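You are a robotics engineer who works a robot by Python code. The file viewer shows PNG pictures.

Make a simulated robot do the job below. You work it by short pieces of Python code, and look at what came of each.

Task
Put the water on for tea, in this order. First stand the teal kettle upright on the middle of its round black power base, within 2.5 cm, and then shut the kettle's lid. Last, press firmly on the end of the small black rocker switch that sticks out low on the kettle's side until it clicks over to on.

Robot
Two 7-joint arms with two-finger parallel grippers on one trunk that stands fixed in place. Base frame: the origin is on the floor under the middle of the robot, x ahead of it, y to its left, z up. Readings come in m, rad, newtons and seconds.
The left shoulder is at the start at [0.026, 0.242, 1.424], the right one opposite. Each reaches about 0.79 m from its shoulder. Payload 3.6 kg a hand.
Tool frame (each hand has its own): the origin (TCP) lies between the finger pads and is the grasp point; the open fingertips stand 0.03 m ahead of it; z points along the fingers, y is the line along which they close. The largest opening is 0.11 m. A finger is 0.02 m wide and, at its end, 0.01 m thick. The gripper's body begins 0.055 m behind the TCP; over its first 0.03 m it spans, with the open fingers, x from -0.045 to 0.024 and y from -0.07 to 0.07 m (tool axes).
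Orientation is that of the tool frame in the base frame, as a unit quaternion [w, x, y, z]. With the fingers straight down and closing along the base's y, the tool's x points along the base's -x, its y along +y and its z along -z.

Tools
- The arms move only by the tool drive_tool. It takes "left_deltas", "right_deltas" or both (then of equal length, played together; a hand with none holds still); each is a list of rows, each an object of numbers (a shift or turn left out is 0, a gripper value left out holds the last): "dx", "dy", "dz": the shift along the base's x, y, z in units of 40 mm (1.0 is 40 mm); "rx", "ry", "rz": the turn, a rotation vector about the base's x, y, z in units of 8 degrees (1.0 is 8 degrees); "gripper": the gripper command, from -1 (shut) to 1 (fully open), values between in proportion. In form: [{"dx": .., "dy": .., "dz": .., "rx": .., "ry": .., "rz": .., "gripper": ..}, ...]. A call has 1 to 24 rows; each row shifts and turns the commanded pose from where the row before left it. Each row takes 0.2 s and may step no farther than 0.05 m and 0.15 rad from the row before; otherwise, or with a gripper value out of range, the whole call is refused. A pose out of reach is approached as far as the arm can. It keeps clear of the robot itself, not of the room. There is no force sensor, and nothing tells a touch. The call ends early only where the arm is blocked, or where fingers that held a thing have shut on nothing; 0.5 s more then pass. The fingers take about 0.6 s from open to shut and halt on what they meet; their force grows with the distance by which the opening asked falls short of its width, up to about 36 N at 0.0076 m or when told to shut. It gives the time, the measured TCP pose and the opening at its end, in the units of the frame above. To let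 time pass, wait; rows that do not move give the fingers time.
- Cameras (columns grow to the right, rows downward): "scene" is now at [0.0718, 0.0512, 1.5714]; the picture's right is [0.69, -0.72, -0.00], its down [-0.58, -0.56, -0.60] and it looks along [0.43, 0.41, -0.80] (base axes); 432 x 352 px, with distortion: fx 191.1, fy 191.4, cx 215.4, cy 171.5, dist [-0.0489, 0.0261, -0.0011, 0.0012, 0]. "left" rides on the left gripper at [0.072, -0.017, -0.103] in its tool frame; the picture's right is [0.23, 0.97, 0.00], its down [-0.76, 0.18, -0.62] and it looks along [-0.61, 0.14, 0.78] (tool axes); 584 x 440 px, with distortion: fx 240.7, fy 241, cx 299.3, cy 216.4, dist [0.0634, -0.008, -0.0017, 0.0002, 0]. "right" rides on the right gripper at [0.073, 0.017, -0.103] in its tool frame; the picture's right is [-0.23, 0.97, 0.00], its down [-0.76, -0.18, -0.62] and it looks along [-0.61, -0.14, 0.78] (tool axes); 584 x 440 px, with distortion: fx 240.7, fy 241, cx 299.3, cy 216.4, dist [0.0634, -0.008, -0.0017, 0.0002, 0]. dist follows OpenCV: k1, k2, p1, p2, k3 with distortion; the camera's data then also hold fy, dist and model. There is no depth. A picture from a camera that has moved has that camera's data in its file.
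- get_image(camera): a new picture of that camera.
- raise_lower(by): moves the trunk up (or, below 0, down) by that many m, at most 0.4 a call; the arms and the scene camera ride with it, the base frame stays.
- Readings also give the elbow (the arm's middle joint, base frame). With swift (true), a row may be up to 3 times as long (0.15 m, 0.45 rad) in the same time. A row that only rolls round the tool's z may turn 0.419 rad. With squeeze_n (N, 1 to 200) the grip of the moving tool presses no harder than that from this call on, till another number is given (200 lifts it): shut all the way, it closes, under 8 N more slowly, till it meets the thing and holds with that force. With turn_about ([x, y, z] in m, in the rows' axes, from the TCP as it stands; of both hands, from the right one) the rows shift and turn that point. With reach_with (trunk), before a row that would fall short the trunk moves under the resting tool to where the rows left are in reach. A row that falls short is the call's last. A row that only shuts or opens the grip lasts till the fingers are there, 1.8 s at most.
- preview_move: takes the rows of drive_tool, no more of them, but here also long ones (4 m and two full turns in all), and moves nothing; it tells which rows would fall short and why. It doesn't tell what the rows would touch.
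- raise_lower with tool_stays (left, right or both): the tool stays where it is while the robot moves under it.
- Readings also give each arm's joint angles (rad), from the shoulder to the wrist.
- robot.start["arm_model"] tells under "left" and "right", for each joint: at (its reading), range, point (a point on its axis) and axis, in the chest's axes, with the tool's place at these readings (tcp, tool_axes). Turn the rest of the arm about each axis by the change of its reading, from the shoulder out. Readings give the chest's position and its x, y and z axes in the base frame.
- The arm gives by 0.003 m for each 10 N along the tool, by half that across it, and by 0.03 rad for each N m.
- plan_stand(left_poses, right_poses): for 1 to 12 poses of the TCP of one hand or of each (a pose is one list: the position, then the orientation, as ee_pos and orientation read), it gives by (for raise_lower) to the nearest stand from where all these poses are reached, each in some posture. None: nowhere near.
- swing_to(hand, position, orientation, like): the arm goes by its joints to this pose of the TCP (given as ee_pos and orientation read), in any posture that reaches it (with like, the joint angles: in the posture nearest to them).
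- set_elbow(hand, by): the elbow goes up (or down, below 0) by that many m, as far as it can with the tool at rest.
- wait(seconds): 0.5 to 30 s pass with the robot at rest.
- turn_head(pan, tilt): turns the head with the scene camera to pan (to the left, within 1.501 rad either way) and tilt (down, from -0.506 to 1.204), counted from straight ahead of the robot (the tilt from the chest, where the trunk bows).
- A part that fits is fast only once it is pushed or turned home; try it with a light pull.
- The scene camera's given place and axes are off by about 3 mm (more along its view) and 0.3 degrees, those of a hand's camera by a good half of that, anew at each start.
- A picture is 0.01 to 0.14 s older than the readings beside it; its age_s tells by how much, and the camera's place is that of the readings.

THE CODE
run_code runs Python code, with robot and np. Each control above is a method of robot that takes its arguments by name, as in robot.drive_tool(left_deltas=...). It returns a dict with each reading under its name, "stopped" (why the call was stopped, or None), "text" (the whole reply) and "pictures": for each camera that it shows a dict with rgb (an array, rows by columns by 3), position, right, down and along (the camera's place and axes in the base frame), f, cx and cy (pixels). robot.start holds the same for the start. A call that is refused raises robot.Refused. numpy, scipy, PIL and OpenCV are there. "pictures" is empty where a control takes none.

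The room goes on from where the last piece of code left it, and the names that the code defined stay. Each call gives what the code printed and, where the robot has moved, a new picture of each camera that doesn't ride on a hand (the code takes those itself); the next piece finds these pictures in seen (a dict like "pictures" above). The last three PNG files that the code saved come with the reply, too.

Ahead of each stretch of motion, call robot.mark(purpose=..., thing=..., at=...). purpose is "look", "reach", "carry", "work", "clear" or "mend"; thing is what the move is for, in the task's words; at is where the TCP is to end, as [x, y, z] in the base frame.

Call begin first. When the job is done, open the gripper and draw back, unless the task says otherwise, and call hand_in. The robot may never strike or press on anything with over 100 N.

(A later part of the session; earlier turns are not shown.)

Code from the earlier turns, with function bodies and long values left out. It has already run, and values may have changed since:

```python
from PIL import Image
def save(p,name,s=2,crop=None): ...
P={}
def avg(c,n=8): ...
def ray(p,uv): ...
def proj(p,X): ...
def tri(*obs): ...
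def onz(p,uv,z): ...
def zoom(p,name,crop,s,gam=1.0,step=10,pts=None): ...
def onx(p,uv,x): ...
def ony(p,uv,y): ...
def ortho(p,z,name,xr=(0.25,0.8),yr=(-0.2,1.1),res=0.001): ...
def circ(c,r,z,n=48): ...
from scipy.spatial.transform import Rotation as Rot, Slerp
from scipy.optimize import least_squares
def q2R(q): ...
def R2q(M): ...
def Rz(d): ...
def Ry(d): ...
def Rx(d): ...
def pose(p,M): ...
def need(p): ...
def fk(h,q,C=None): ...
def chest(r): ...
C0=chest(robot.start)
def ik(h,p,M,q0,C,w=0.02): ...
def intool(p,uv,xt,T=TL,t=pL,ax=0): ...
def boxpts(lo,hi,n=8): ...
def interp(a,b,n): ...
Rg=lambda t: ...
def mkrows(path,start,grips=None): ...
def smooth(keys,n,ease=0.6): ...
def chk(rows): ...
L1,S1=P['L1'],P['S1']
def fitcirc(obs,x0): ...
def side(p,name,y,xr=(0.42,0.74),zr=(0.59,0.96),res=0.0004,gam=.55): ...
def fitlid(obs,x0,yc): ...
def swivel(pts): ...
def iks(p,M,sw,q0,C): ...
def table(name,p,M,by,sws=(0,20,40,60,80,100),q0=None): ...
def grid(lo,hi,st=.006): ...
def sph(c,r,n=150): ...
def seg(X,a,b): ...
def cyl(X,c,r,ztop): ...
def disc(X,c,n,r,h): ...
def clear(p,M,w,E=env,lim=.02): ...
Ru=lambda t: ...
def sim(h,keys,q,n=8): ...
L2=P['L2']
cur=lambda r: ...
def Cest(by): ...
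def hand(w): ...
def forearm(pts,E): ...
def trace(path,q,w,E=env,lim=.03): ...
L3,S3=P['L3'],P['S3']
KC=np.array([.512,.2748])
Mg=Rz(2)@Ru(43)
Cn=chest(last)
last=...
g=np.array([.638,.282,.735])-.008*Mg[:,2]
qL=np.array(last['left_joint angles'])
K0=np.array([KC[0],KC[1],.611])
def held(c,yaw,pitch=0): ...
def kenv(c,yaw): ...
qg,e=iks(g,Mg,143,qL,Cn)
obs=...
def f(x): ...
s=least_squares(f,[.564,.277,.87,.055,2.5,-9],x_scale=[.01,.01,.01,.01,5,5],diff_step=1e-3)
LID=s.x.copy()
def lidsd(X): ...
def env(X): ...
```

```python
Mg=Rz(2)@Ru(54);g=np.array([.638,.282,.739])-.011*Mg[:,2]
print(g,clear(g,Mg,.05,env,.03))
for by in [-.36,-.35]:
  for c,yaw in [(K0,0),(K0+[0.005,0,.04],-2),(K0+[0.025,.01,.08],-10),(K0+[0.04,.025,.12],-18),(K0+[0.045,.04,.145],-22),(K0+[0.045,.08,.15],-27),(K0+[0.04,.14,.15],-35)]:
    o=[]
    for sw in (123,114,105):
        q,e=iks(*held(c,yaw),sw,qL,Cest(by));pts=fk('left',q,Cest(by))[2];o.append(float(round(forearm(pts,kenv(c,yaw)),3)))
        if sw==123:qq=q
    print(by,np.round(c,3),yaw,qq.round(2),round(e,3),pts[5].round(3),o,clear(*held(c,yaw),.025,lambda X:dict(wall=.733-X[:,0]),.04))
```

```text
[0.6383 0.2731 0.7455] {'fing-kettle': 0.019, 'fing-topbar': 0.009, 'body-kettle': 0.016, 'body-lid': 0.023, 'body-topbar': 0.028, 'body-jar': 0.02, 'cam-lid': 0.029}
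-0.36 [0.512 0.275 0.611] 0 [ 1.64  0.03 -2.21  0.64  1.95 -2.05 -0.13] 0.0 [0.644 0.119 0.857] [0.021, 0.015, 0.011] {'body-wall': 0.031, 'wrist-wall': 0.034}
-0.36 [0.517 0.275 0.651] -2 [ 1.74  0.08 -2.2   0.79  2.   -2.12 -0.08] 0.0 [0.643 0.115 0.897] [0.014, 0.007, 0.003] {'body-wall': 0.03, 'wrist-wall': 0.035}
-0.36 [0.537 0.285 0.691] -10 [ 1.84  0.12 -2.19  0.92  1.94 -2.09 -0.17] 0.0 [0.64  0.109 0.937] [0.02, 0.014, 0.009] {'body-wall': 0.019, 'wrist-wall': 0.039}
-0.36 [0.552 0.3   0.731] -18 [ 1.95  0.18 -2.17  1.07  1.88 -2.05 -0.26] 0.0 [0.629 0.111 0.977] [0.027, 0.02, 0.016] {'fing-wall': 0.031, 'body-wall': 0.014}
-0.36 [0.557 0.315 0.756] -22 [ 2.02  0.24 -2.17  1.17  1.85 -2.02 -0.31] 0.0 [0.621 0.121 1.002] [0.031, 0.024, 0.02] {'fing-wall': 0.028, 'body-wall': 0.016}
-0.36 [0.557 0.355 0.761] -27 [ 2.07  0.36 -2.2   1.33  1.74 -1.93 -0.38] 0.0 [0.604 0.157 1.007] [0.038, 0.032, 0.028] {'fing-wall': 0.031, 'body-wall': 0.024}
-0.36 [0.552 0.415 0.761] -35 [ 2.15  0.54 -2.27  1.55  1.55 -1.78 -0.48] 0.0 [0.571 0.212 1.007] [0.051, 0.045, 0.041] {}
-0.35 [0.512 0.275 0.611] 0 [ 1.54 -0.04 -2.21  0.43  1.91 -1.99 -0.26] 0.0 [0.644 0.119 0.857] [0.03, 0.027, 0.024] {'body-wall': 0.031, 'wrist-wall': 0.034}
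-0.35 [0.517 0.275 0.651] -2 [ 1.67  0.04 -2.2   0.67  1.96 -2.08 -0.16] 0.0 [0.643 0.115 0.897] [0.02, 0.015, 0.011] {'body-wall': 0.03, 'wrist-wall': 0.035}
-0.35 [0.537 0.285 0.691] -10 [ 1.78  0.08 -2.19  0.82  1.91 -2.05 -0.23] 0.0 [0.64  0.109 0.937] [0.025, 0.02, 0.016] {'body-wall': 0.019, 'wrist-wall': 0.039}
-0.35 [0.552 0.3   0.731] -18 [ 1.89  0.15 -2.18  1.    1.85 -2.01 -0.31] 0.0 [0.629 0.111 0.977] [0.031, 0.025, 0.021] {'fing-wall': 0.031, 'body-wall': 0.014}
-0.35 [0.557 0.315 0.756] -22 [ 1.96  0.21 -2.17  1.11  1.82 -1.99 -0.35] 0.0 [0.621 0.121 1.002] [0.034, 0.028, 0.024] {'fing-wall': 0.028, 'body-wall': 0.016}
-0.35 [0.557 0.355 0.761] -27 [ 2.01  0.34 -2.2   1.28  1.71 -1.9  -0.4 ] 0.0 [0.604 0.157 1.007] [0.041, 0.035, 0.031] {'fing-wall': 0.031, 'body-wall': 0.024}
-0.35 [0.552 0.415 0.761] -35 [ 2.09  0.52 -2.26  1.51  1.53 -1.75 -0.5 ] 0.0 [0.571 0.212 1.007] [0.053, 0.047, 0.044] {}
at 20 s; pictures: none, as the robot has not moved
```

```python
r=robot.raise_lower(by=0.047,tool_stays='left');print(r['text']);last=r
c0=cur(last);qL=np.array(last['left_joint angles']);Cn=chest(last);print(swivel(fk('left',qL,Cn)[2]))
for t in [50,53,56]:
    Mg=Rz(2)@Ru(t);g=np.array([.638,.282,.738])-.009*Mg[:,2]
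    path=smooth([c0,(g-.025*Mg[:,2]-[0,0,.002],Rz(2)@Ru(t-4)),(g,Mg)],5)
    print(t);trace(path,qL,.05,env,.02)
    print(robot.preview_move(left_deltas=mkrows(path,c0))['text'])
```

```text
clock: 21.7
left_ee_pos: [0.64, 0.2384, 0.7797]
left_orientation: [-0.263, 0.647, 0.669, 0.255]
left_grip_width: 0.0499
left_joint angles: [1.847, 0.136, -2.176, 0.951, 2.1, -2.016, -0.031]
left_elbow: [0.4324, 0.2601, 1.0442]
right_ee_pos: [0.2407, -0.2011, 0.561]
right_orientation: [-0.001, 0.001, 1.0, -0.001]
right_grip_width: 0.1102
right_joint angles: [-0.105, 0.595, -0.637, 2.159, 0.757, -1.796, 1.37]
right_elbow: [0.0392, -0.4033, 0.8045]
trunk travel left (down, up): [-0.179, 0.584]
chest position: [0.1006, -0.0002, 1.0656]
chest axes: [[0.9611, 0.0001, -0.2761], [0.0, 1.0, 0.0001], [0.2761, -0.0001, 0.9611]]
head pan, tilt: [0.764, 0.934]
121.82818706997621
50
[0.64  0.242 0.775] [ 1.84  0.14 -2.18  0.95  2.09 -2.01 -0.03] sw 122 err 0.0 forearm 0.047 {'fing-topbar': 0.009, 'body-lid': 0.014}
[0.639 0.249 0.765] [ 1.81  0.13 -2.19  0.93  2.06 -2.   -0.04] sw 122 err 0.0 forearm 0.037 {'fing-topbar': 0.01, 'body-lid': 0.015}
[0.639 0.26  0.754] [ 1.78  0.13 -2.21  0.9   2.03 -2.   -0.05] sw 123 err 0.0 forearm 0.026 {'fing-topbar': 0.01, 'body-lid': 0.017}
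[0.638 0.27  0.747] [ 1.76  0.13 -2.23  0.87  2.01 -2.   -0.05] sw 124 err 0.0 forearm 0.017 {'fing-kettle': 0.02, 'fing-topbar': 0.009, 'body-kettle': 0.016, 'body-lid': 0.018}
[0.638 0.275 0.744] [ 1.75  0.13 -2.24  0.86  2.   -2.   -0.06] sw 125 err 0.0 forearm 0.013 {'fing-kettle': 0.019, 'fing-topbar': 0.008, 'body-kettle': 0.014, 'body-lid': 0.019}
every row is in reach
53
[0.64  0.24  0.775] [ 1.84  0.13 -2.19  0.94  2.09 -2.02 -0.03] sw 122 err 0.0 forearm 0.048 {'fing-topbar': 0.01, 'body-lid': 0.015}
[0.639 0.246 0.766] [ 1.81  0.11 -2.21  0.9   2.07 -2.03 -0.03] sw 123 err 0.0 forearm 0.04 {'fing-topbar': 0.011, 'body-lid': 0.018}
[0.639 0.257 0.754] [ 1.77  0.1  -2.23  0.86  2.05 -2.03 -0.03] sw 125 err 0.0 forearm 0.03 {'fing-topbar': 0.012}
[0.638 0.269 0.747] [ 1.74  0.09 -2.26  0.83  2.02 -2.03 -0.04] sw 126 err 0.0 forearm 0.021 {'fing-kettle': 0.02, 'fing-topbar': 0.011, 'body-kettle': 0.017}
[0.638 0.275 0.743] [ 1.73  0.09 -2.26  0.81  2.01 -2.03 -0.04] sw 126 err 0.0 forearm 0.016 {'fing-kettle': 0.019, 'fing-topbar': 0.01, 'body-kettle': 0.015}
every row is in reach
56
[0.64  0.239 0.776] [ 1.84  0.12 -2.19  0.93  2.1  -2.03 -0.02] sw 122 err 0.0 forearm 0.049 {'fing-topbar': 0.01, 'body-lid': 0.016}
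[0.64  0.243 0.768] [ 1.8   0.09 -2.21  0.89  2.08 -2.05 -0.02] sw 124 err 0.0 forearm 0.044 {'fing-topbar': 0.012, 'body-lid': 0.02}
[0.639 0.253 0.756] [ 1.76  0.06 -2.25  0.82  2.06 -2.07 -0.02] sw 125 err 0.0 forearm 0.035 {'fing-topbar': 0.013}
[0.639 0.266 0.747] [ 1.73  0.06 -2.27  0.78  2.03 -2.07 -0.03] sw 127 err 0.0 forearm 0.025 {'fing-topbar': 0.012, 'body-kettle': 0.02, 'body-jar': 0.017}
[0.638 0.275 0.743] [ 1.71  0.06 -2.29  0.76  2.01 -2.06 -0.04] sw 127 err 0.0 forearm 0.018 {'fing-kettle': 0.019, 'fing-topbar': 0.011, 'body-kettle': 0.016, 'body-jar': 0.016}
every row is in reach
at 22 s; pictures: scene
```

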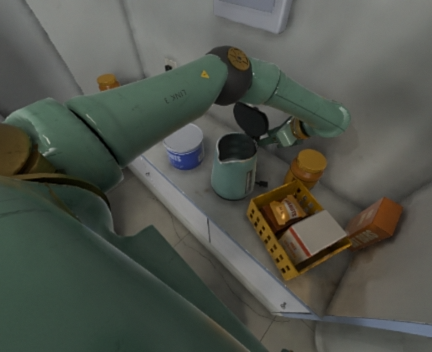

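```python
P['S5']=avg('scene')
Mg=Rz(2)@Ru(53);g=np.array([.638,.282,.738])-.009*Mg[:,2]
path=smooth([c0,(g-.025*Mg[:,2]-[0,0,.002],Rz(2)@Ru(49)),(g,Mg)],6)
r=robot.drive_tool(left_deltas=mkrows(path,c0));print(r['text']);last=r
qL=np.array(last['left_joint angles']);Cn=chest(last);pts=fk('left',qL,Cn)[2];print(swivel(pts),forearm(pts,env))
P['L6']=avg('left');zoom(P['L6'],'a.png',(0,0,584,440),2,.6,20,np.array([[.638,.282,z] for z in np.arange(.67,.76,.01)]))
P['S6']=avg('scene');zoom(P['S6'],'b.png',(170,60,350,220),7,.6,10)
```

```text
clock: 23.4
left_ee_pos: [0.6384, 0.2756, 0.7441]
left_orientation: [-0.321, 0.621, 0.644, 0.31]
left_grip_width: 0.0499
left_joint angles: [1.689, 0.126, -2.121, 0.813, 1.923, -2.126, -0.007]
left_elbow: [0.4236, 0.2562, 0.995]
right_ee_pos: [0.2407, -0.2009, 0.5614]
right_orientation: [0.0, 0.001, 1.0, -0.001]
right_grip_width: 0.1102
right_joint angles: [-0.105, 0.597, -0.637, 2.166, 0.757, -1.801, 1.374]
right_elbow: [0.0421, -0.4016, 0.8017]
left joints allow a turn about the tool's z of: [2.967, -3.142]
trunk travel left (down, up): [-0.179, 0.584]
chest position: [0.0995, 0.001, 1.0643]
chest axes: [[0.9607, 0.0, -0.2776], [0.0, 1.0, 0.0001], [0.2776, -0.0001, 0.9607]]
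head pan, tilt: [0.764, 0.934]
117.51971158069155 0.0065411513493382825
at 23 s; pictures: scene, a.png, b.png
```

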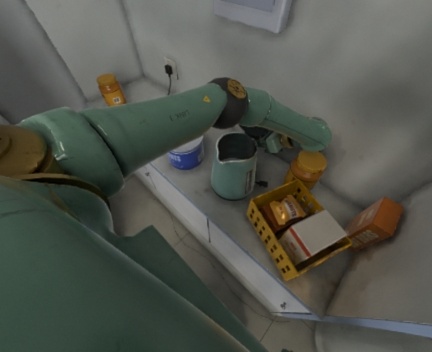

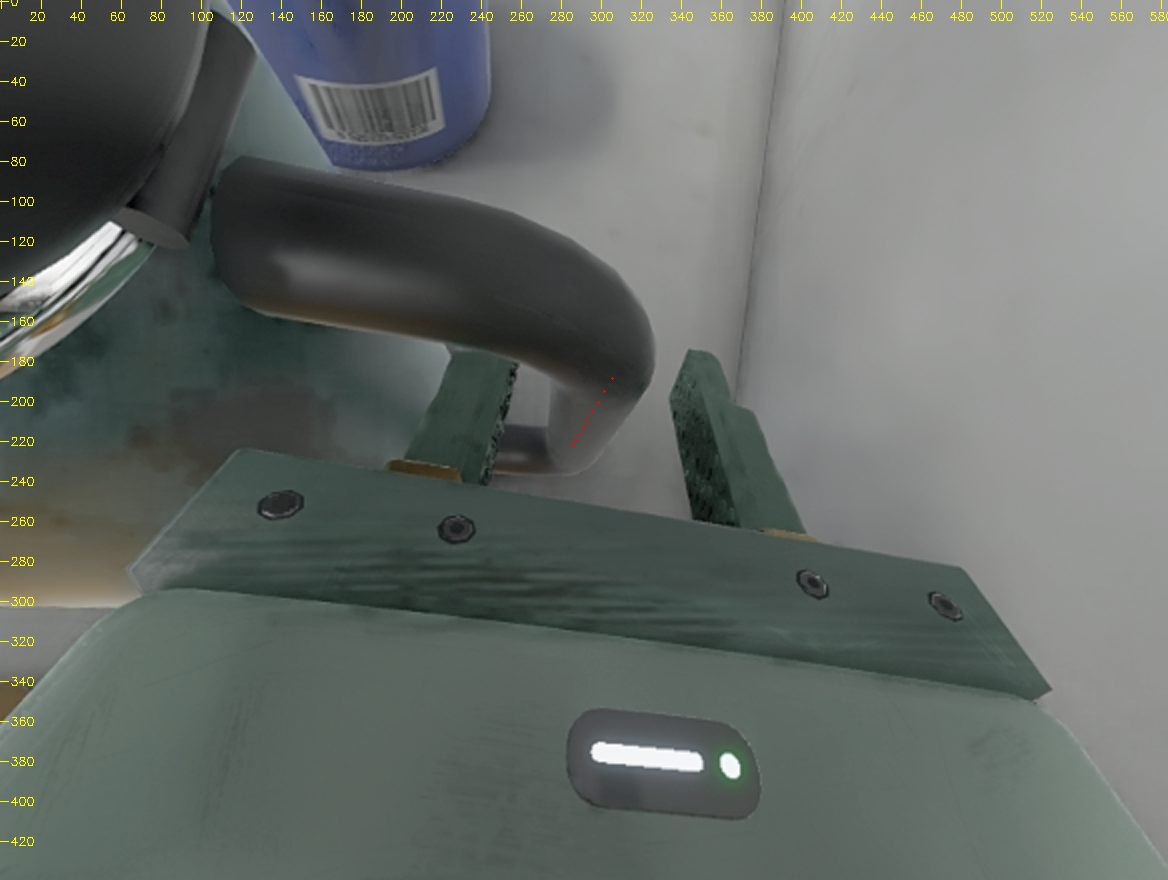

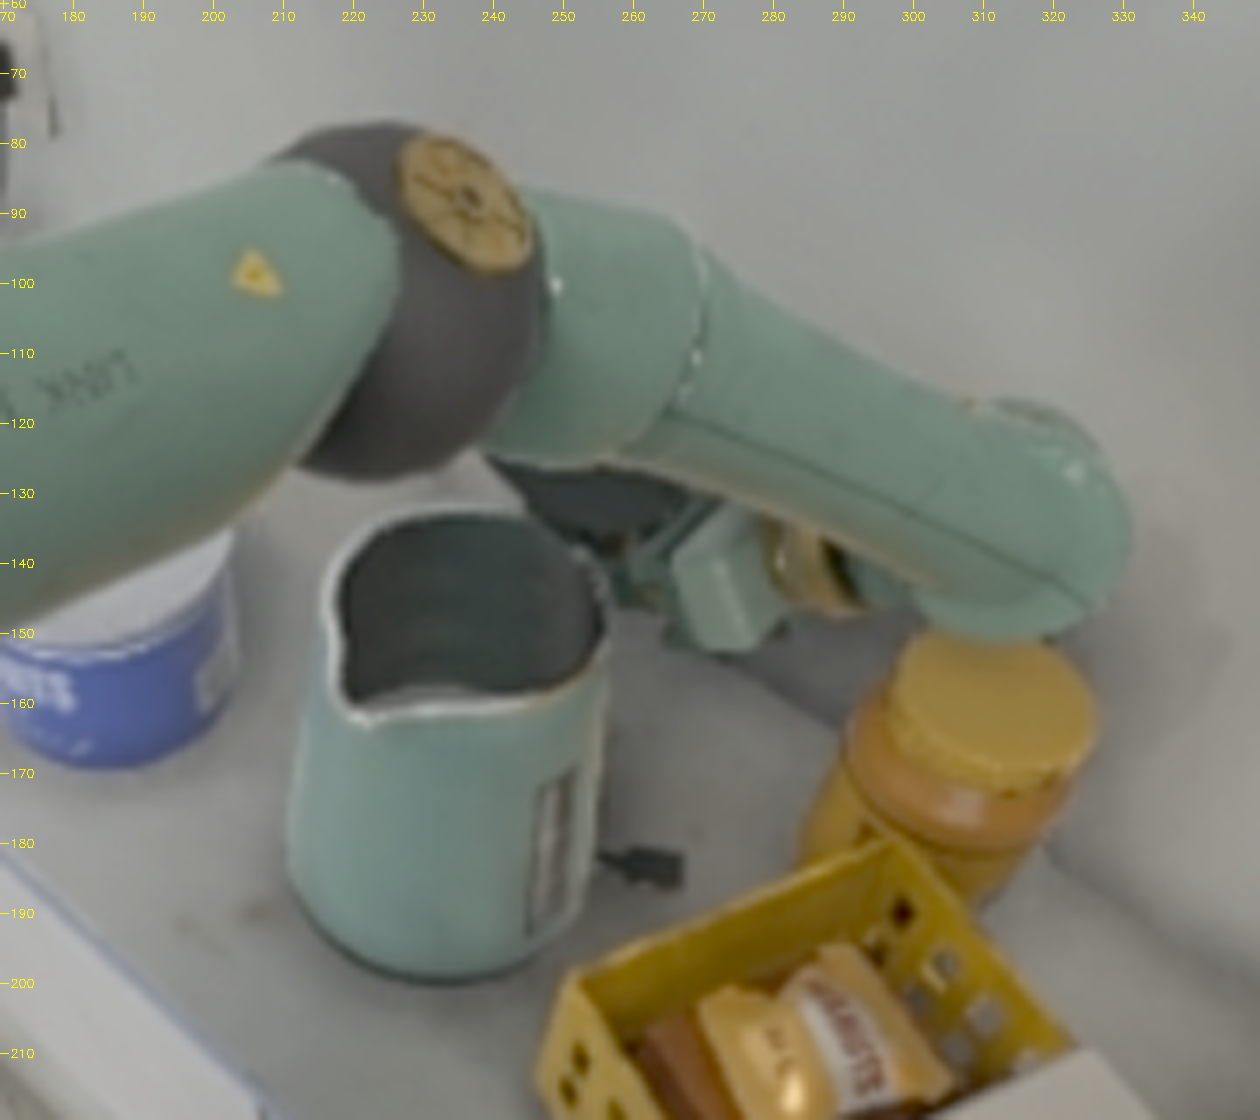

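```python
r=robot.drive_tool(left_deltas=[dict(gripper=-1)]);print(r['text']);last=r
qL=np.array(last['left_joint angles']);Cn=chest(last);pts=fk('left',qL,Cn)[2];print(swivel(pts),forearm(pts,env))
G0=cur(last)
P['L7']=avg('left');zoom(P['L7'],'a.png',(0,0,584,440),2,.6,20,np.array([[.638,.282,z] for z in np.arange(.67,.76,.01)]))
kpts=np.vstack([circ(KC,.077,.611),circ(KC,.058,.804),[[.4333,.271,.804],[.57,.1627,.6324],[.5912,.1748,.631]]])
P['S7']=avg('scene');zoom(P['S7'],'b.png',(170,60,350,220),7,.6,10,kpts)
```

```text
clock: 24.0
left_ee_pos: [0.6378, 0.2747, 0.7437]
left_orientation: [-0.317, 0.618, 0.648, 0.313]
left_grip_width: 0.0232
left_joint angles: [1.691, 0.127, -2.122, 0.822, 1.918, -2.121, 0.005]
left_elbow: [0.4254, 0.2588, 0.9941]
right_ee_pos: [0.2406, -0.2008, 0.5614]
right_orientation: [0.0, 0.001, 1.0, -0.001]
right_grip_width: 0.1102
right_joint angles: [-0.106, 0.597, -0.637, 2.166, 0.757, -1.801, 1.374]
right_elbow: [0.0421, -0.4016, 0.8017]
left joints allow a turn about the tool's z of: [2.967, -3.142]
trunk travel left (down, up): [-0.179, 0.584]
chest position: [0.0992, 0.0011, 1.0643]
chest axes: [[0.9608, 0.0001, -0.2774], [-0.0002, 1.0, 0.0], [0.2774, 0.0001, 0.9608]]
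head pan, tilt: [0.764, 0.934]
117.52698674908898 0.00719932328117235
at 24 s; pictures: scene, a.png, b.png
```

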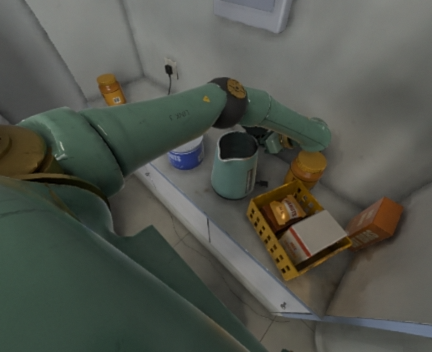

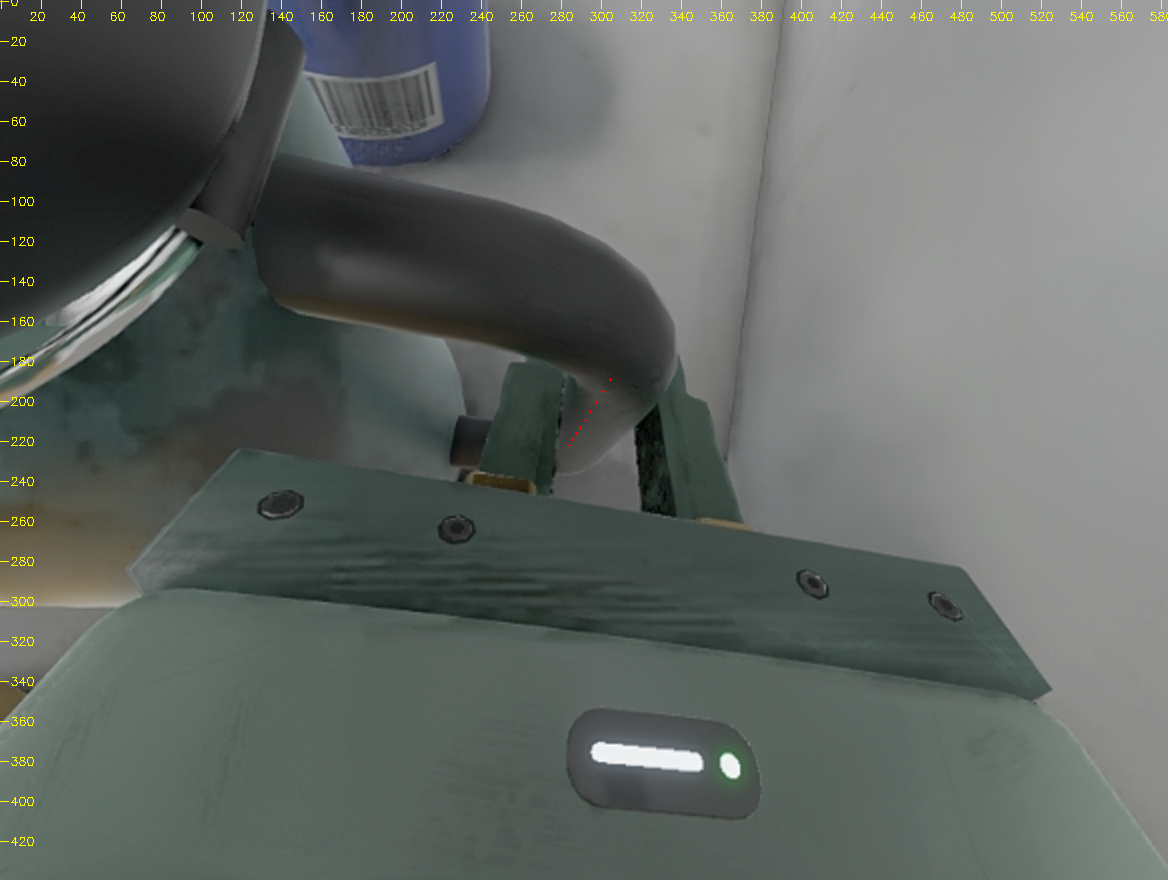

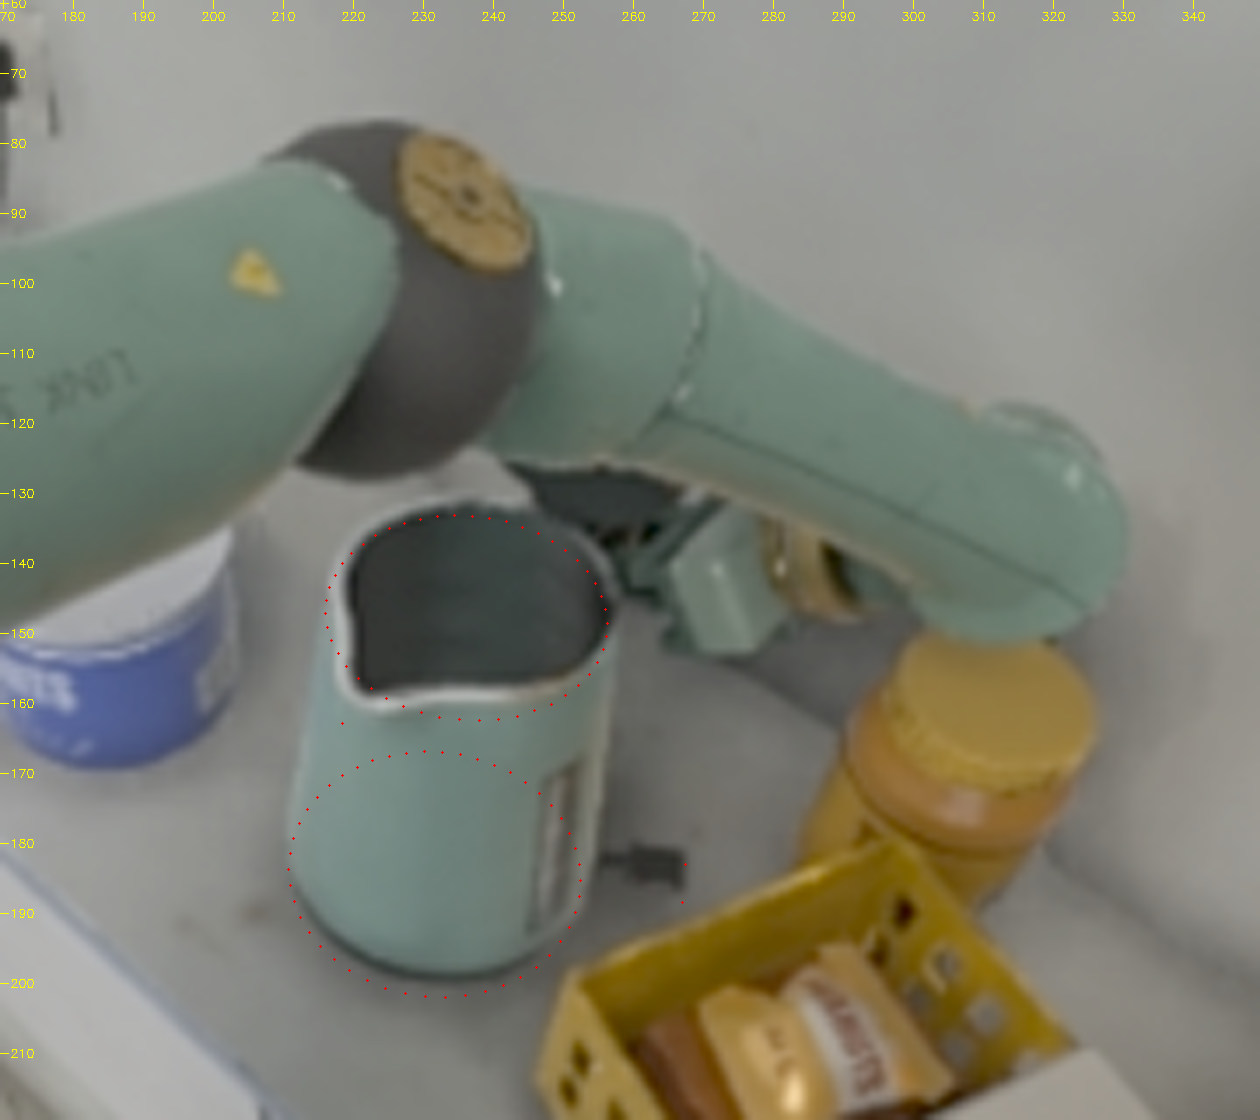

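```python
BC=np.array([.529,.711])
robot.mark(purpose='carry',thing='teal kettle',at=[float(v) for v in held([BC[0],BC[1],.63],-75)[0]])
r=robot.raise_lower(by=0.035);print(r['text']);last=r
qL=np.array(last['left_joint angles']);Cn=chest(last);pts=fk('left',qL,Cn)[2];print(swivel(pts),forearm(pts,kenv(K0+[0,0,.035],0)))
P['L8']=avg('left');zoom(P['L8'],'a.png',(0,0,584,440),2,.6,20)
P['S8']=avg('scene');zoom(P['S8'],'b.png',(170,60,350,220),7,.6,10,kpts+[0,0,.035])
```

```text
clock: 25.1
left_ee_pos: [0.6395, 0.2742, 0.7769]
left_orientation: [-0.312, 0.615, 0.65, 0.318]
left_grip_width: 0.0277
left_joint angles: [1.407, 0.115, -1.45, 0.67, 1.365, -2.335, -0.08]
left_elbow: [0.3931, 0.2506, 0.9788]
right_ee_pos: [0.2425, -0.2003, 0.5962]
right_orientation: [-0.002, 0.001, 1.0, 0.0]
right_grip_width: 0.1102
right_joint angles: [-0.236, 0.375, -0.419, 2.133, 0.712, -1.878, 1.141]
right_elbow: [-0.0056, -0.3458, 0.822]
trunk travel left (down, up): [-0.214, 0.549]
chest position: [0.0858, 0.0006, 1.1017]
chest axes: [[0.9715, 0.0, -0.2371], [0.0, 1.0, -0.0003], [0.2371, 0.0003, 0.9715]]
head pan, tilt: [0.764, 0.934]
78.54391103655713 0.004772693045020766
at 25 s; pictures: scene, a.png, b.png
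```

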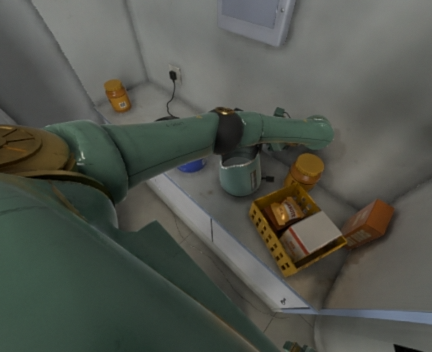

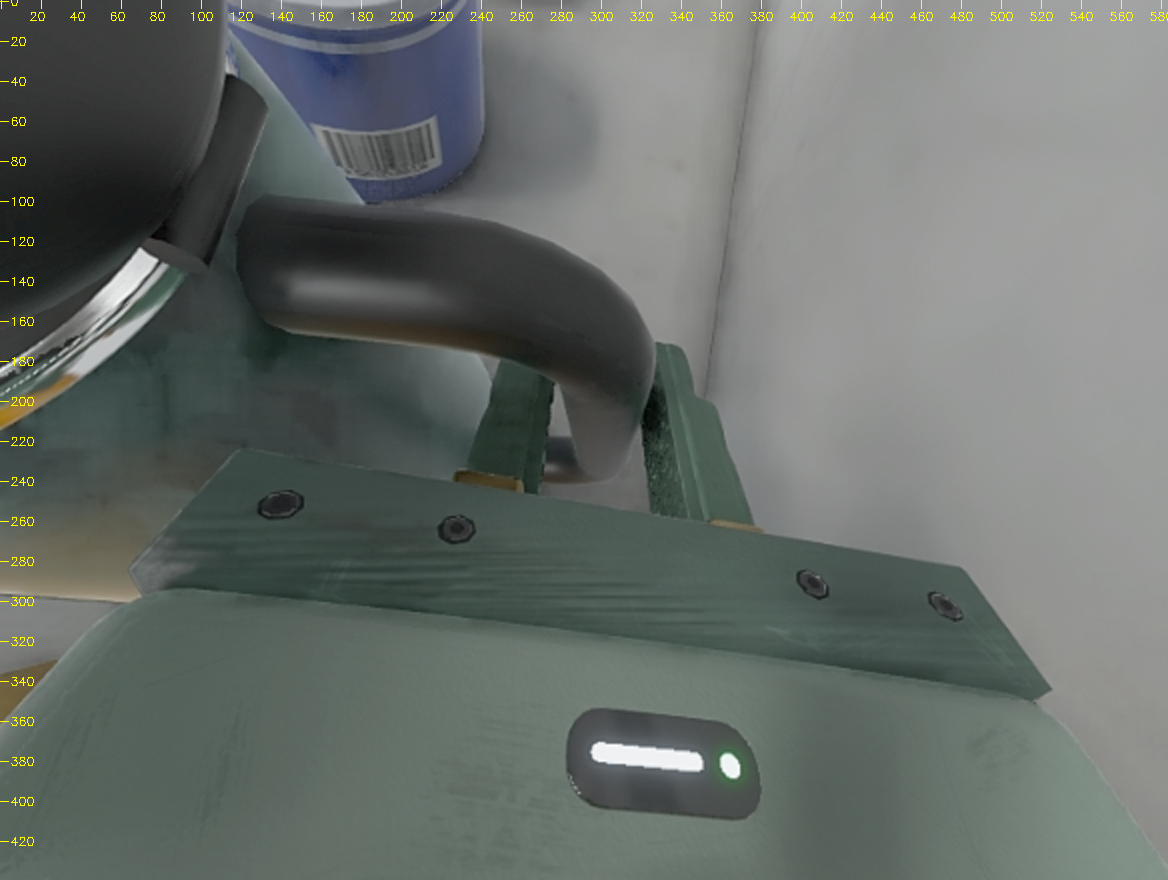

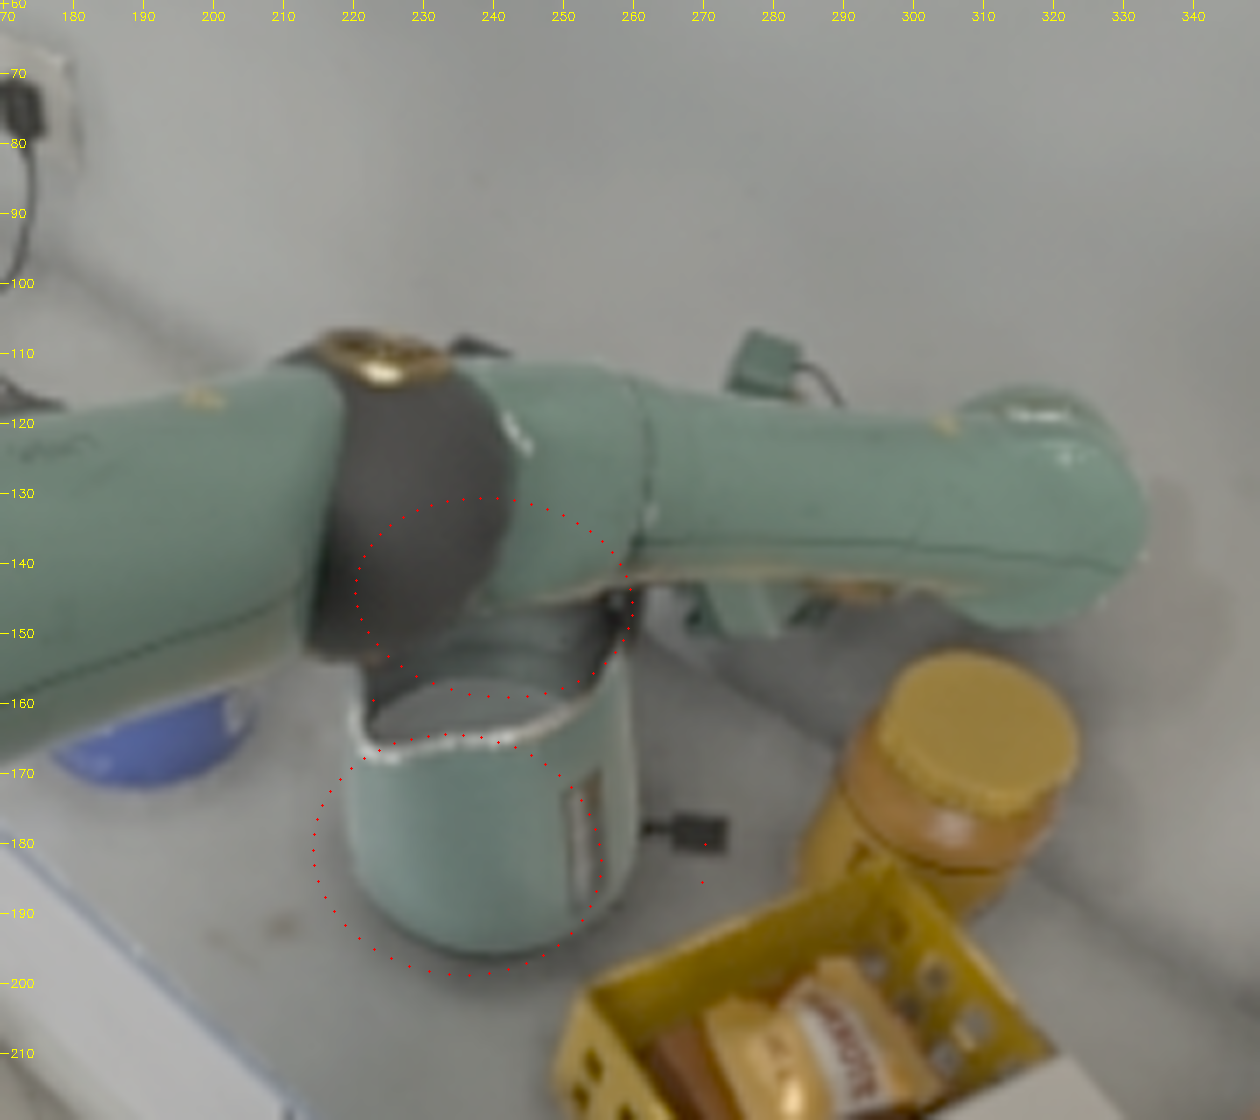

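```python
S6,S8,L6,L8,L4=P['S6'],P['S8'],P['L6'],P['L8'],P['L4']
def pair(pa,pb,crop,s,name,gam=.55,step=10):
    zoom(pa,'t1.jpg',crop,s,gam,step);zoom(pb,'t2.jpg',crop,s,gam,step)
    Image.fromarray(np.hstack([np.array(Image.open('t1.jpg')),np.array(Image.open('t2.jpg'))])).save(name)
pair(S6,S8,(205,125,280,205),10,'a.png')
pair(L6,L8,(40,0,200,170),5,'b.png')
zoom(L4,'c.png',(130,10,230,130),7,.5)
print(Rot.from_matrix(cur(last)[1]@Mg.T).as_rotvec())
```

```text
[-0.0004 -0.0297  0.0056]
at 25 s; pictures: a.png, b.png, c.png
```

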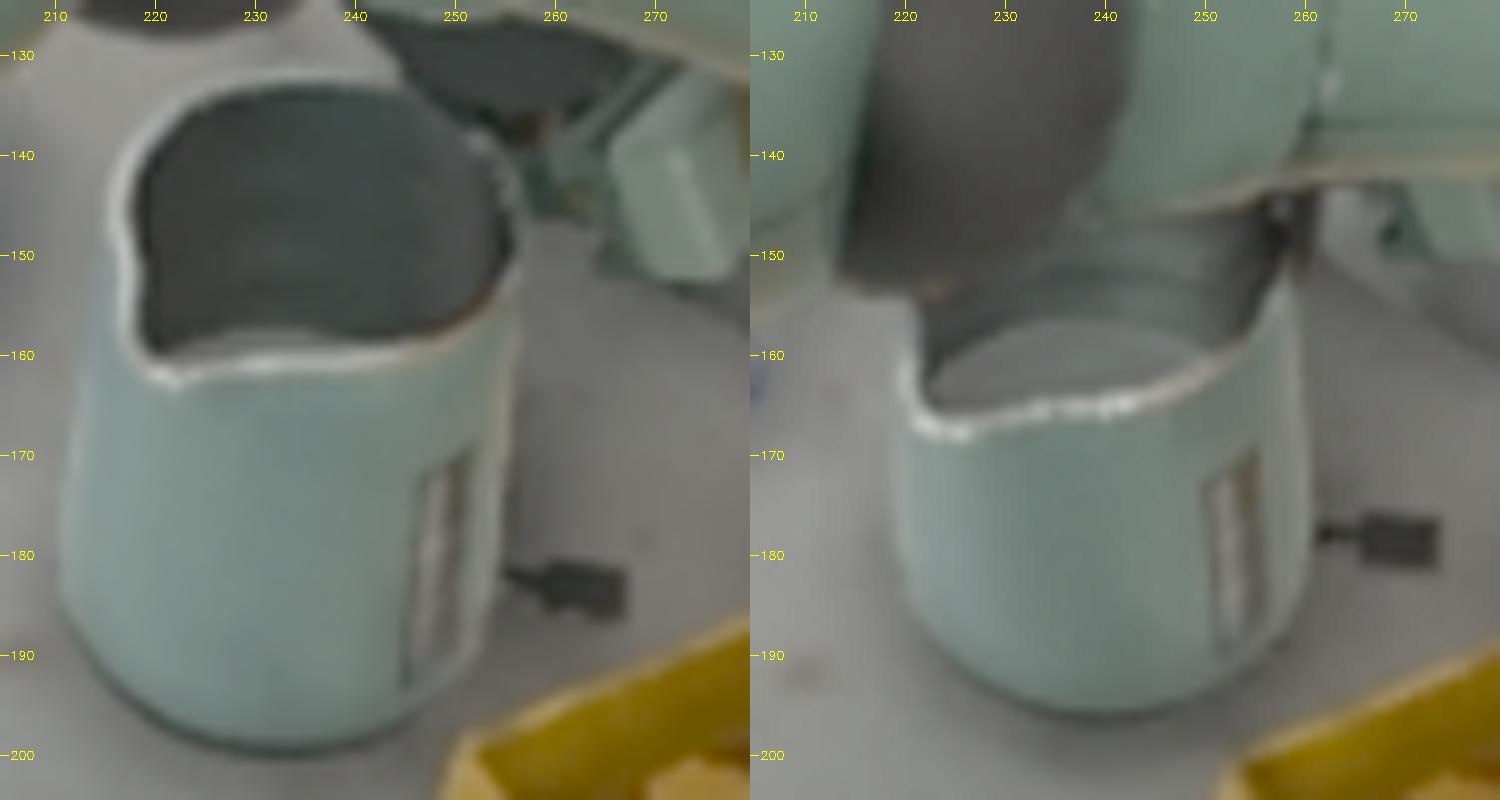

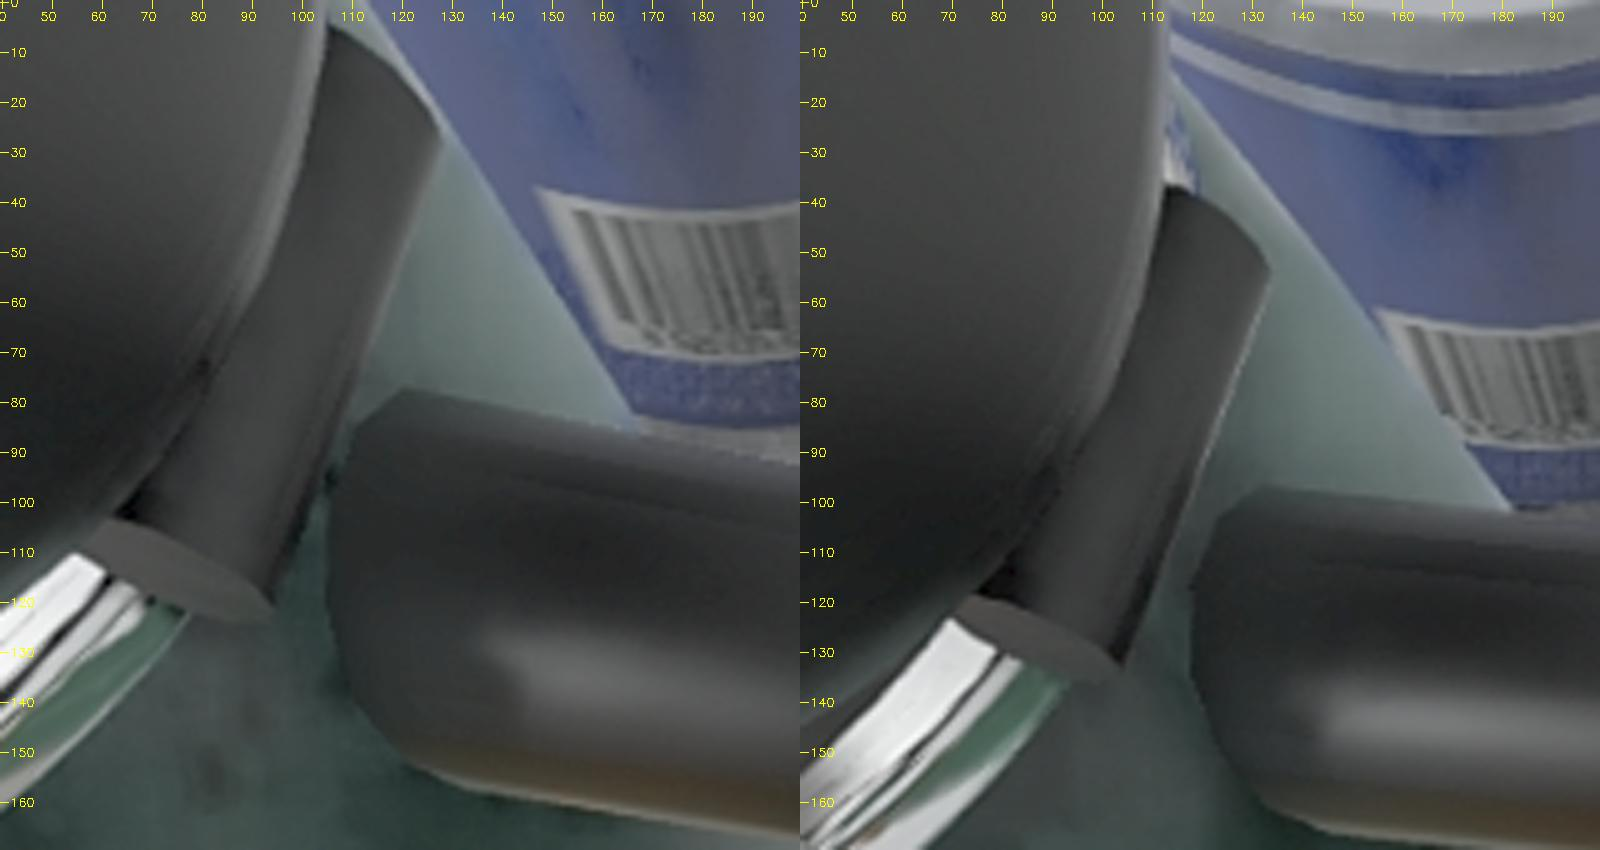

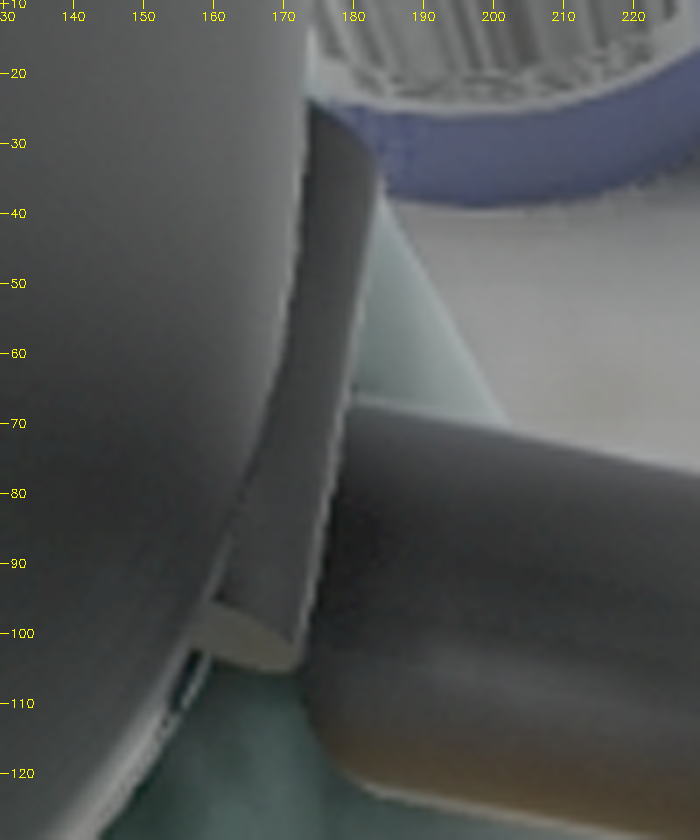

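```python
h1=tri((L4,(172.3,103.5)),(L6,(94.3,121.3)));h2=tri((L4,(183.8,34)),(L6,(127.5,27)));hc=tri((L4,(164,100.3)),(L6,(74.5,113.5)));print(h1,h2,hc)
F=dict(h1=onz(L6,(94.3,121.3),h1[0][2]),h2=onz(L6,(127.5,27),h1[0][2]),spout=onz(S6,(219.3,161.3),.804),sw=onz(S6,(263,183.3),.632),gt=ony(S6,(251.3,169),.205),gl=ony(S6,(246.5,172),.205),hb=onz(L6,(285,236.5),.655))
print(F)
def kpose(obs,x0=np.zeros(6),extra=None):
    def T(x,X): return (np.atleast_2d(X)-K0)@Rot.from_rotvec(x[3:]).as_matrix().T+K0+x[:3]
    def f(x):
        o=[(proj(p,T(x,X))[0]-uv)*w for p,X,uv,w in obs]
        if extra: o.append(extra(lambda X:T(x,X)))
        return np.concatenate(o)
    s=least_squares(f,x0);x=s.x;Rk=Rot.from_rotvec(x[3:]).as_matrix()
    print('centre',K0+x[:3],'ypr',Rot.from_matrix(Rk).as_euler('ZYX',degrees=True),'res',s.fun.round(1),'lowest',T(x,circ(KC,.076,.611))[:,2].min())
    return K0+x[:3],Rk
kc8,Rk8=kpose([(L8,F['h1'],(104.3,133.3),.3),(L8,F['h2'],(133.5,53),.3),(S8,F['spout'],(222.3,166.7),1),(S8,F['sw'],(269.5,178.5),1),(S8,F['gt'],(255.2,169.5),1),(S8,F['gl'],(250,173),1),(L8,F['hb'],(302,240),.2)])
print('bar point',Rk8@(np.array([.638,.282,.738])-K0)+kc8)
def kenv2(c,Rk):
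    def E(X):
        e=env((X-np.array(c))@Rk+K0);return {k:e[k] for k in ['kettle','lid','knob']}
    return E
print(forearm(pts,kenv2(kc8,Rk8)))
print('lid corner pix',proj(S8,Rk8@(np.array([.5557,.3154,.915])-K0)+kc8))
```

```text
(array([0.579 , 0.2631, 0.8052]), [np.float64(0.00016055479304720718), np.float64(0.0001605547930472204)]) (array([0.5768, 0.2918, 0.8042]), [np.float64(0.0003549944861715237), np.float64(0.00035499448617141814)]) (array([0.5774, 0.2622, 0.8083]), [np.float64(0.0001138235894112785), np.float64(0.00011382358941137386)])
{'h1': array([0.579 , 0.263 , 0.8052]), 'h2': array([0.5774, 0.2905, 0.8052]), 'spout': array([0.4393, 0.2729, 0.804 ]), 'sw': array([0.5788, 0.1854, 0.632 ]), 'gt': array([0.5009, 0.205 , 0.7726]), 'gl': array([0.477 , 0.205 , 0.7817]), 'hb': array([0.6411, 0.273 , 0.655 ])}
centre [0.5394 0.2703 0.6244] ypr [ 0.786  -8.7661 -1.6541] res [ 0.1 -0.1 -0.  -0.1  0.9 -0.6  0.3 -0.2 -0.6  0.4 -0.2  0.8 -0.4  0.1] lowest 0.6126499155916242
bar point [0.6445 0.2826 0.7689]
0.004749501580345011
lid corner pix [[236.1787 107.4385]]
at 25 s; pictures: none, as the robot has not moved
```

```python
def Cest(by):
    dx=np.interp(-by,[0,.2,.3224,.36,.405,.45],[0,.03,.0788,.0925,.1146,.135]);pt=np.interp(-by,[0,.2,.3224,.36,.405,.45],[1,6.5,13.7,16.1,19.6,23])
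    return C0[0]+[dx,0,by],Ry(pt)
H0=np.array([.638,.282,.738])
def kin(hp,yaw,sag,comp=0):
    # hp: bar point; returns tcp pose and kettle pose
    Rh=Rz(yaw)@Ry(comp);Rk=Rz(yaw)@Ry(-sag)@Rx(-1.5)
    return (np.array(hp)+Rh@(g-H0),Rh@Mg),(np.array(hp)+Rk@(K0-H0)+Rz(yaw)@[.003,0,-.002],Rk)
for by in [-.3224,-.29]:
  for hp,yaw in [((.639,.282,.772),0),((.645,.282,.81),-2),((.655,.275,.86),-10),((.66,.275,.91),-18),((.66,.31,.93),-25),((.655,.37,.93),-35)]:
    o=[]
    for sw in (135,118,100,78,50,20):
        T,K=kin(hp,yaw,10);q,e=iks(*T,sw,qL,Cest(by));pts=fk('left',q,Cest(by))[2]
        o.append('%d: %.0f/%.0f q4 %.2f q6 %.2f%s'%(sw,1000*forearm(pts,kenv2(*K)),1000*forearm(pts,kenv2(*kin(hp,yaw,19)[1])),q[3],q[5],'!' if e>.005 else ''))
    print(by,hp,yaw,' | '.join(o))
```

```text
-0.3224 (0.639, 0.282, 0.772) 0 135: 39/54 q4 0.61 q6 -1.93 | 118: 26/39 q4 0.61 q6 -2.06 | 100: 14/22 q4 0.61 q6 -2.19 | 78: 6/8 q4 0.61 q6 -2.31 | 50: 11/7 q4 0.61 q6 -2.38 | 20: 28/24 q4 0.61 q6 -2.30
-0.3224 (0.645, 0.282, 0.81) -2 135: 35/51 q4 0.77 q6 -1.96 | 118: 19/31 q4 0.77 q6 -2.13 | 100: 3/10 q4 0.77 q6 -2.30 | 78: -5/-8 q4 0.77 q6 -2.48 | 50: 6/-3 q4 0.77 q6 -2.57 | 20: 30/23 q4 0.77 q6 -2.44
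-0.3224 (0.655, 0.275, 0.86) -10 135: 37/52 q4 0.99 q6 -1.94 | 118: 17/27 q4 0.99 q6 -2.15 | 100: -1/2 q4 0.99 q6 -2.37 | 78: -5/-14 q4 0.99 q6 -2.62 | 50: 14/4 q4 0.99 q6 -2.76 | 20: 26/36 q4 0.99 q6 -2.54
-0.3224 (0.66, 0.275, 0.91) -18 135: 41/55 q4 1.19 q6 -1.90 | 118: 19/26 q4 1.19 q6 -2.14 | 100: 2/-0 q4 1.19 q6 -2.40 | 78: 2/-9 q4 1.19 q6 -2.72 | 50: -2/15 q4 1.19 q6 -2.94 | 20: 36/36 q4 1.19 q6 -2.59
-0.3224 (0.66, 0.31, 0.93) -25 135: 53/66 q4 1.37 q6 -1.78 | 118: 31/38 q4 1.37 q6 -2.03 | 100: 15/13 q4 1.37 q6 -2.30 | 78: 16/7 q4 1.37 q6 -3.69 | 50: 11/16 q4 1.37 q6 -2.77 | 20: 57/58 q4 1.37 q6 -2.49
-0.3224 (0.655, 0.37, 0.93) -35 135: 73/86 q4 1.57 q6 -1.55 | 118: 55/63 q4 1.57 q6 -1.79 | 100: 43/45 q4 1.57 q6 -2.04 | 78: 44/40 q4 1.57 q6 -2.28 | 50: 51/52 q4 1.57 q6 -2.41 | 20: 80/89 q4 1.57 q6 -2.25
-0.29 (0.639, 0.282, 0.772) 0 135: 45/54 q4 0.20 q6 -1.85! | 118: 43/51 q4 0.20 q6 -1.88! | 100: 42/49 q4 0.20 q6 -1.90! | 78: 41/47 q4 0.20 q6 -1.92! | 50: 40/46 q4 0.20 q6 -1.94! | 20: 41/46 q4 0.20 q6 -1.94!
-0.29 (0.645, 0.282, 0.81) -2 135: 44/54 q4 0.37 q6 -1.88 | 118: 38/46 q4 0.37 q6 -1.96 | 100: 32/38 q4 0.37 q6 -2.04 | 78: 28/32 q4 0.37 q6 -2.11 | 50: 31/32 q4 0.37 q6 -2.14 | 20: 40/40 q4 0.37 q6 -2.09
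-0.29 (0.655, 0.275, 0.86) -10 135: 44/57 q4 0.80 q6 -1.88 | 118: 29/38 q4 0.80 q6 -2.04 | 100: 16/19 q4 0.80 q6 -2.20 | 78: 11/7 q4 0.80 q6 -2.36 | 50: 22/16 q4 0.80 q6 -2.44 | 20: 45/41 q4 0.80 q6 -2.31
-0.29 (0.66, 0.275, 0.91) -18 135: 47/60 q4 1.06 q6 -1.84 | 118: 28/36 q4 1.06 q6 -2.05 | 100: 13/14 q4 1.06 q6 -2.27 | 78: 11/4 q4 1.06 q6 -2.49 | 50: 22/22 q4 1.06 q6 -2.59 | 20: 46/51 q4 1.06 q6 -2.40
-0.29 (0.66, 0.31, 0.93) -25 135: 58/71 q4 1.27 q6 -1.73 | 118: 38/47 q4 1.27 q6 -1.96 | 100: 24/24 q4 1.27 q6 -2.19 | 78: 23/17 q4 1.27 q6 -2.42 | 50: 28/38 q4 1.27 q6 -2.52 | 20: 67/68 q4 1.27 q6 -2.32
-0.29 (0.655, 0.37, 0.93) -35 135: 76/90 q4 1.48 q6 -1.51 | 118: 60/69 q4 1.48 q6 -1.74 | 100: 49/52 q4 1.48 q6 -1.95 | 78: 49/47 q4 1.48 q6 -2.16 | 50: 63/67 q4 1.48 q6 -2.25 | 20: 80/90 q4 1.48 q6 -2.10
at 25 s; pictures: none, as the robot has not moved
```

```python
c0=cur(last)
q,e=iks(*c0,136,qL,Cn);dz=fk('left',q,Cn)[2][3][2]-fk('left',qL,Cn)[2][3][2];print(dz)
r=robot.set_elbow(hand='left',by=float(dz));print(r['text']);last=r
qL=np.array(last['left_joint angles']);Cn=chest(last);pts=fk('left',qL,Cn)[2];print(swivel(pts),forearm(pts,kenv2(kc8,Rk8)))
if swivel(pts)>120:
    r=robot.drive_tool(left_deltas=[dict(dz=.2),dict(dz=.35,ry=.1),dict(dz=.4,ry=.1),dict(dz=.35,ry=.1),dict(dz=.2)]);print(r['text']);last=r
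    qL=np.array(last['left_joint angles']);Cn=chest(last);pts=fk('left',qL,Cn)[2];print(swivel(pts))
print(Rot.from_matrix(cur(last)[1]@Mg.T).as_rotvec())
P['L9']=avg('left');zoom(P['L9'],'a.png',(0,0,584,440),2,.6,20)
P['S9']=avg('scene');zoom(P['S9'],'b.png',(170,60,350,220),7,.6,10)
```

```text
0.05739880412095211
clock: 26.5
left_ee_pos: [0.6394, 0.2746, 0.7768]
left_orientation: [-0.314, 0.618, 0.647, 0.317]
left_grip_width: 0.0284
left_joint angles: [1.651, 0.044, -2.25, 0.665, 1.963, -1.995, -0.129]
left_elbow: [0.4122, 0.2326, 1.0283]
right_ee_pos: [0.2424, -0.2001, 0.5966]
right_orientation: [-0.001, 0.001, 1.0, -0.001]
right_grip_width: 0.1102
right_joint angles: [-0.237, 0.375, -0.421, 2.138, 0.712, -1.885, 1.147]
right_elbow: [-0.008, -0.3464, 0.8211]
trunk travel left (down, up): [-0.214, 0.549]
chest position: [0.0871, 0.0002, 1.0995]
chest axes: [[0.9713, 0.0, -0.238], [-0.0001, 1.0, -0.0004], [0.238, 0.0004, 0.9713]]
head pan, tilt: [0.764, 0.934]
125.48307898153836 0.029254230837402778
clock: 28.1
left_ee_pos: [0.6387, 0.2757, 0.8379]
left_orientation: [-0.329, 0.627, 0.639, 0.301]
left_grip_width: 0.0308
left_joint angles: [1.751, 0.14, -2.087, 0.836, 2.021, -2.246, -0.03]
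left_elbow: [0.4194, 0.2622, 1.0632]
right_ee_pos: [0.2423, -0.2001, 0.5967]
right_orientation: [-0.001, 0.001, 1.0, -0.001]
right_grip_width: 0.1102
right_joint angles: [-0.237, 0.375, -0.421, 2.138, 0.712, -1.883, 1.147]
right_elbow: [-0.008, -0.3464, 0.8211]
left joints allow a turn about the tool's z of: [2.967, -3.142]
trunk travel left (down, up): [-0.214, 0.549]
chest position: [0.0869, 0.0003, 1.0996]
chest axes: [[0.9713, -0.0001, -0.2377], [0.0, 1.0, -0.0006], [0.2377, 0.0005, 0.9713]]
head pan, tilt: [0.764, 0.934]
116.83343595912731
[-0.002   0.0278 -0.0021]
at 28 s; pictures: scene, a.png, b.png
```

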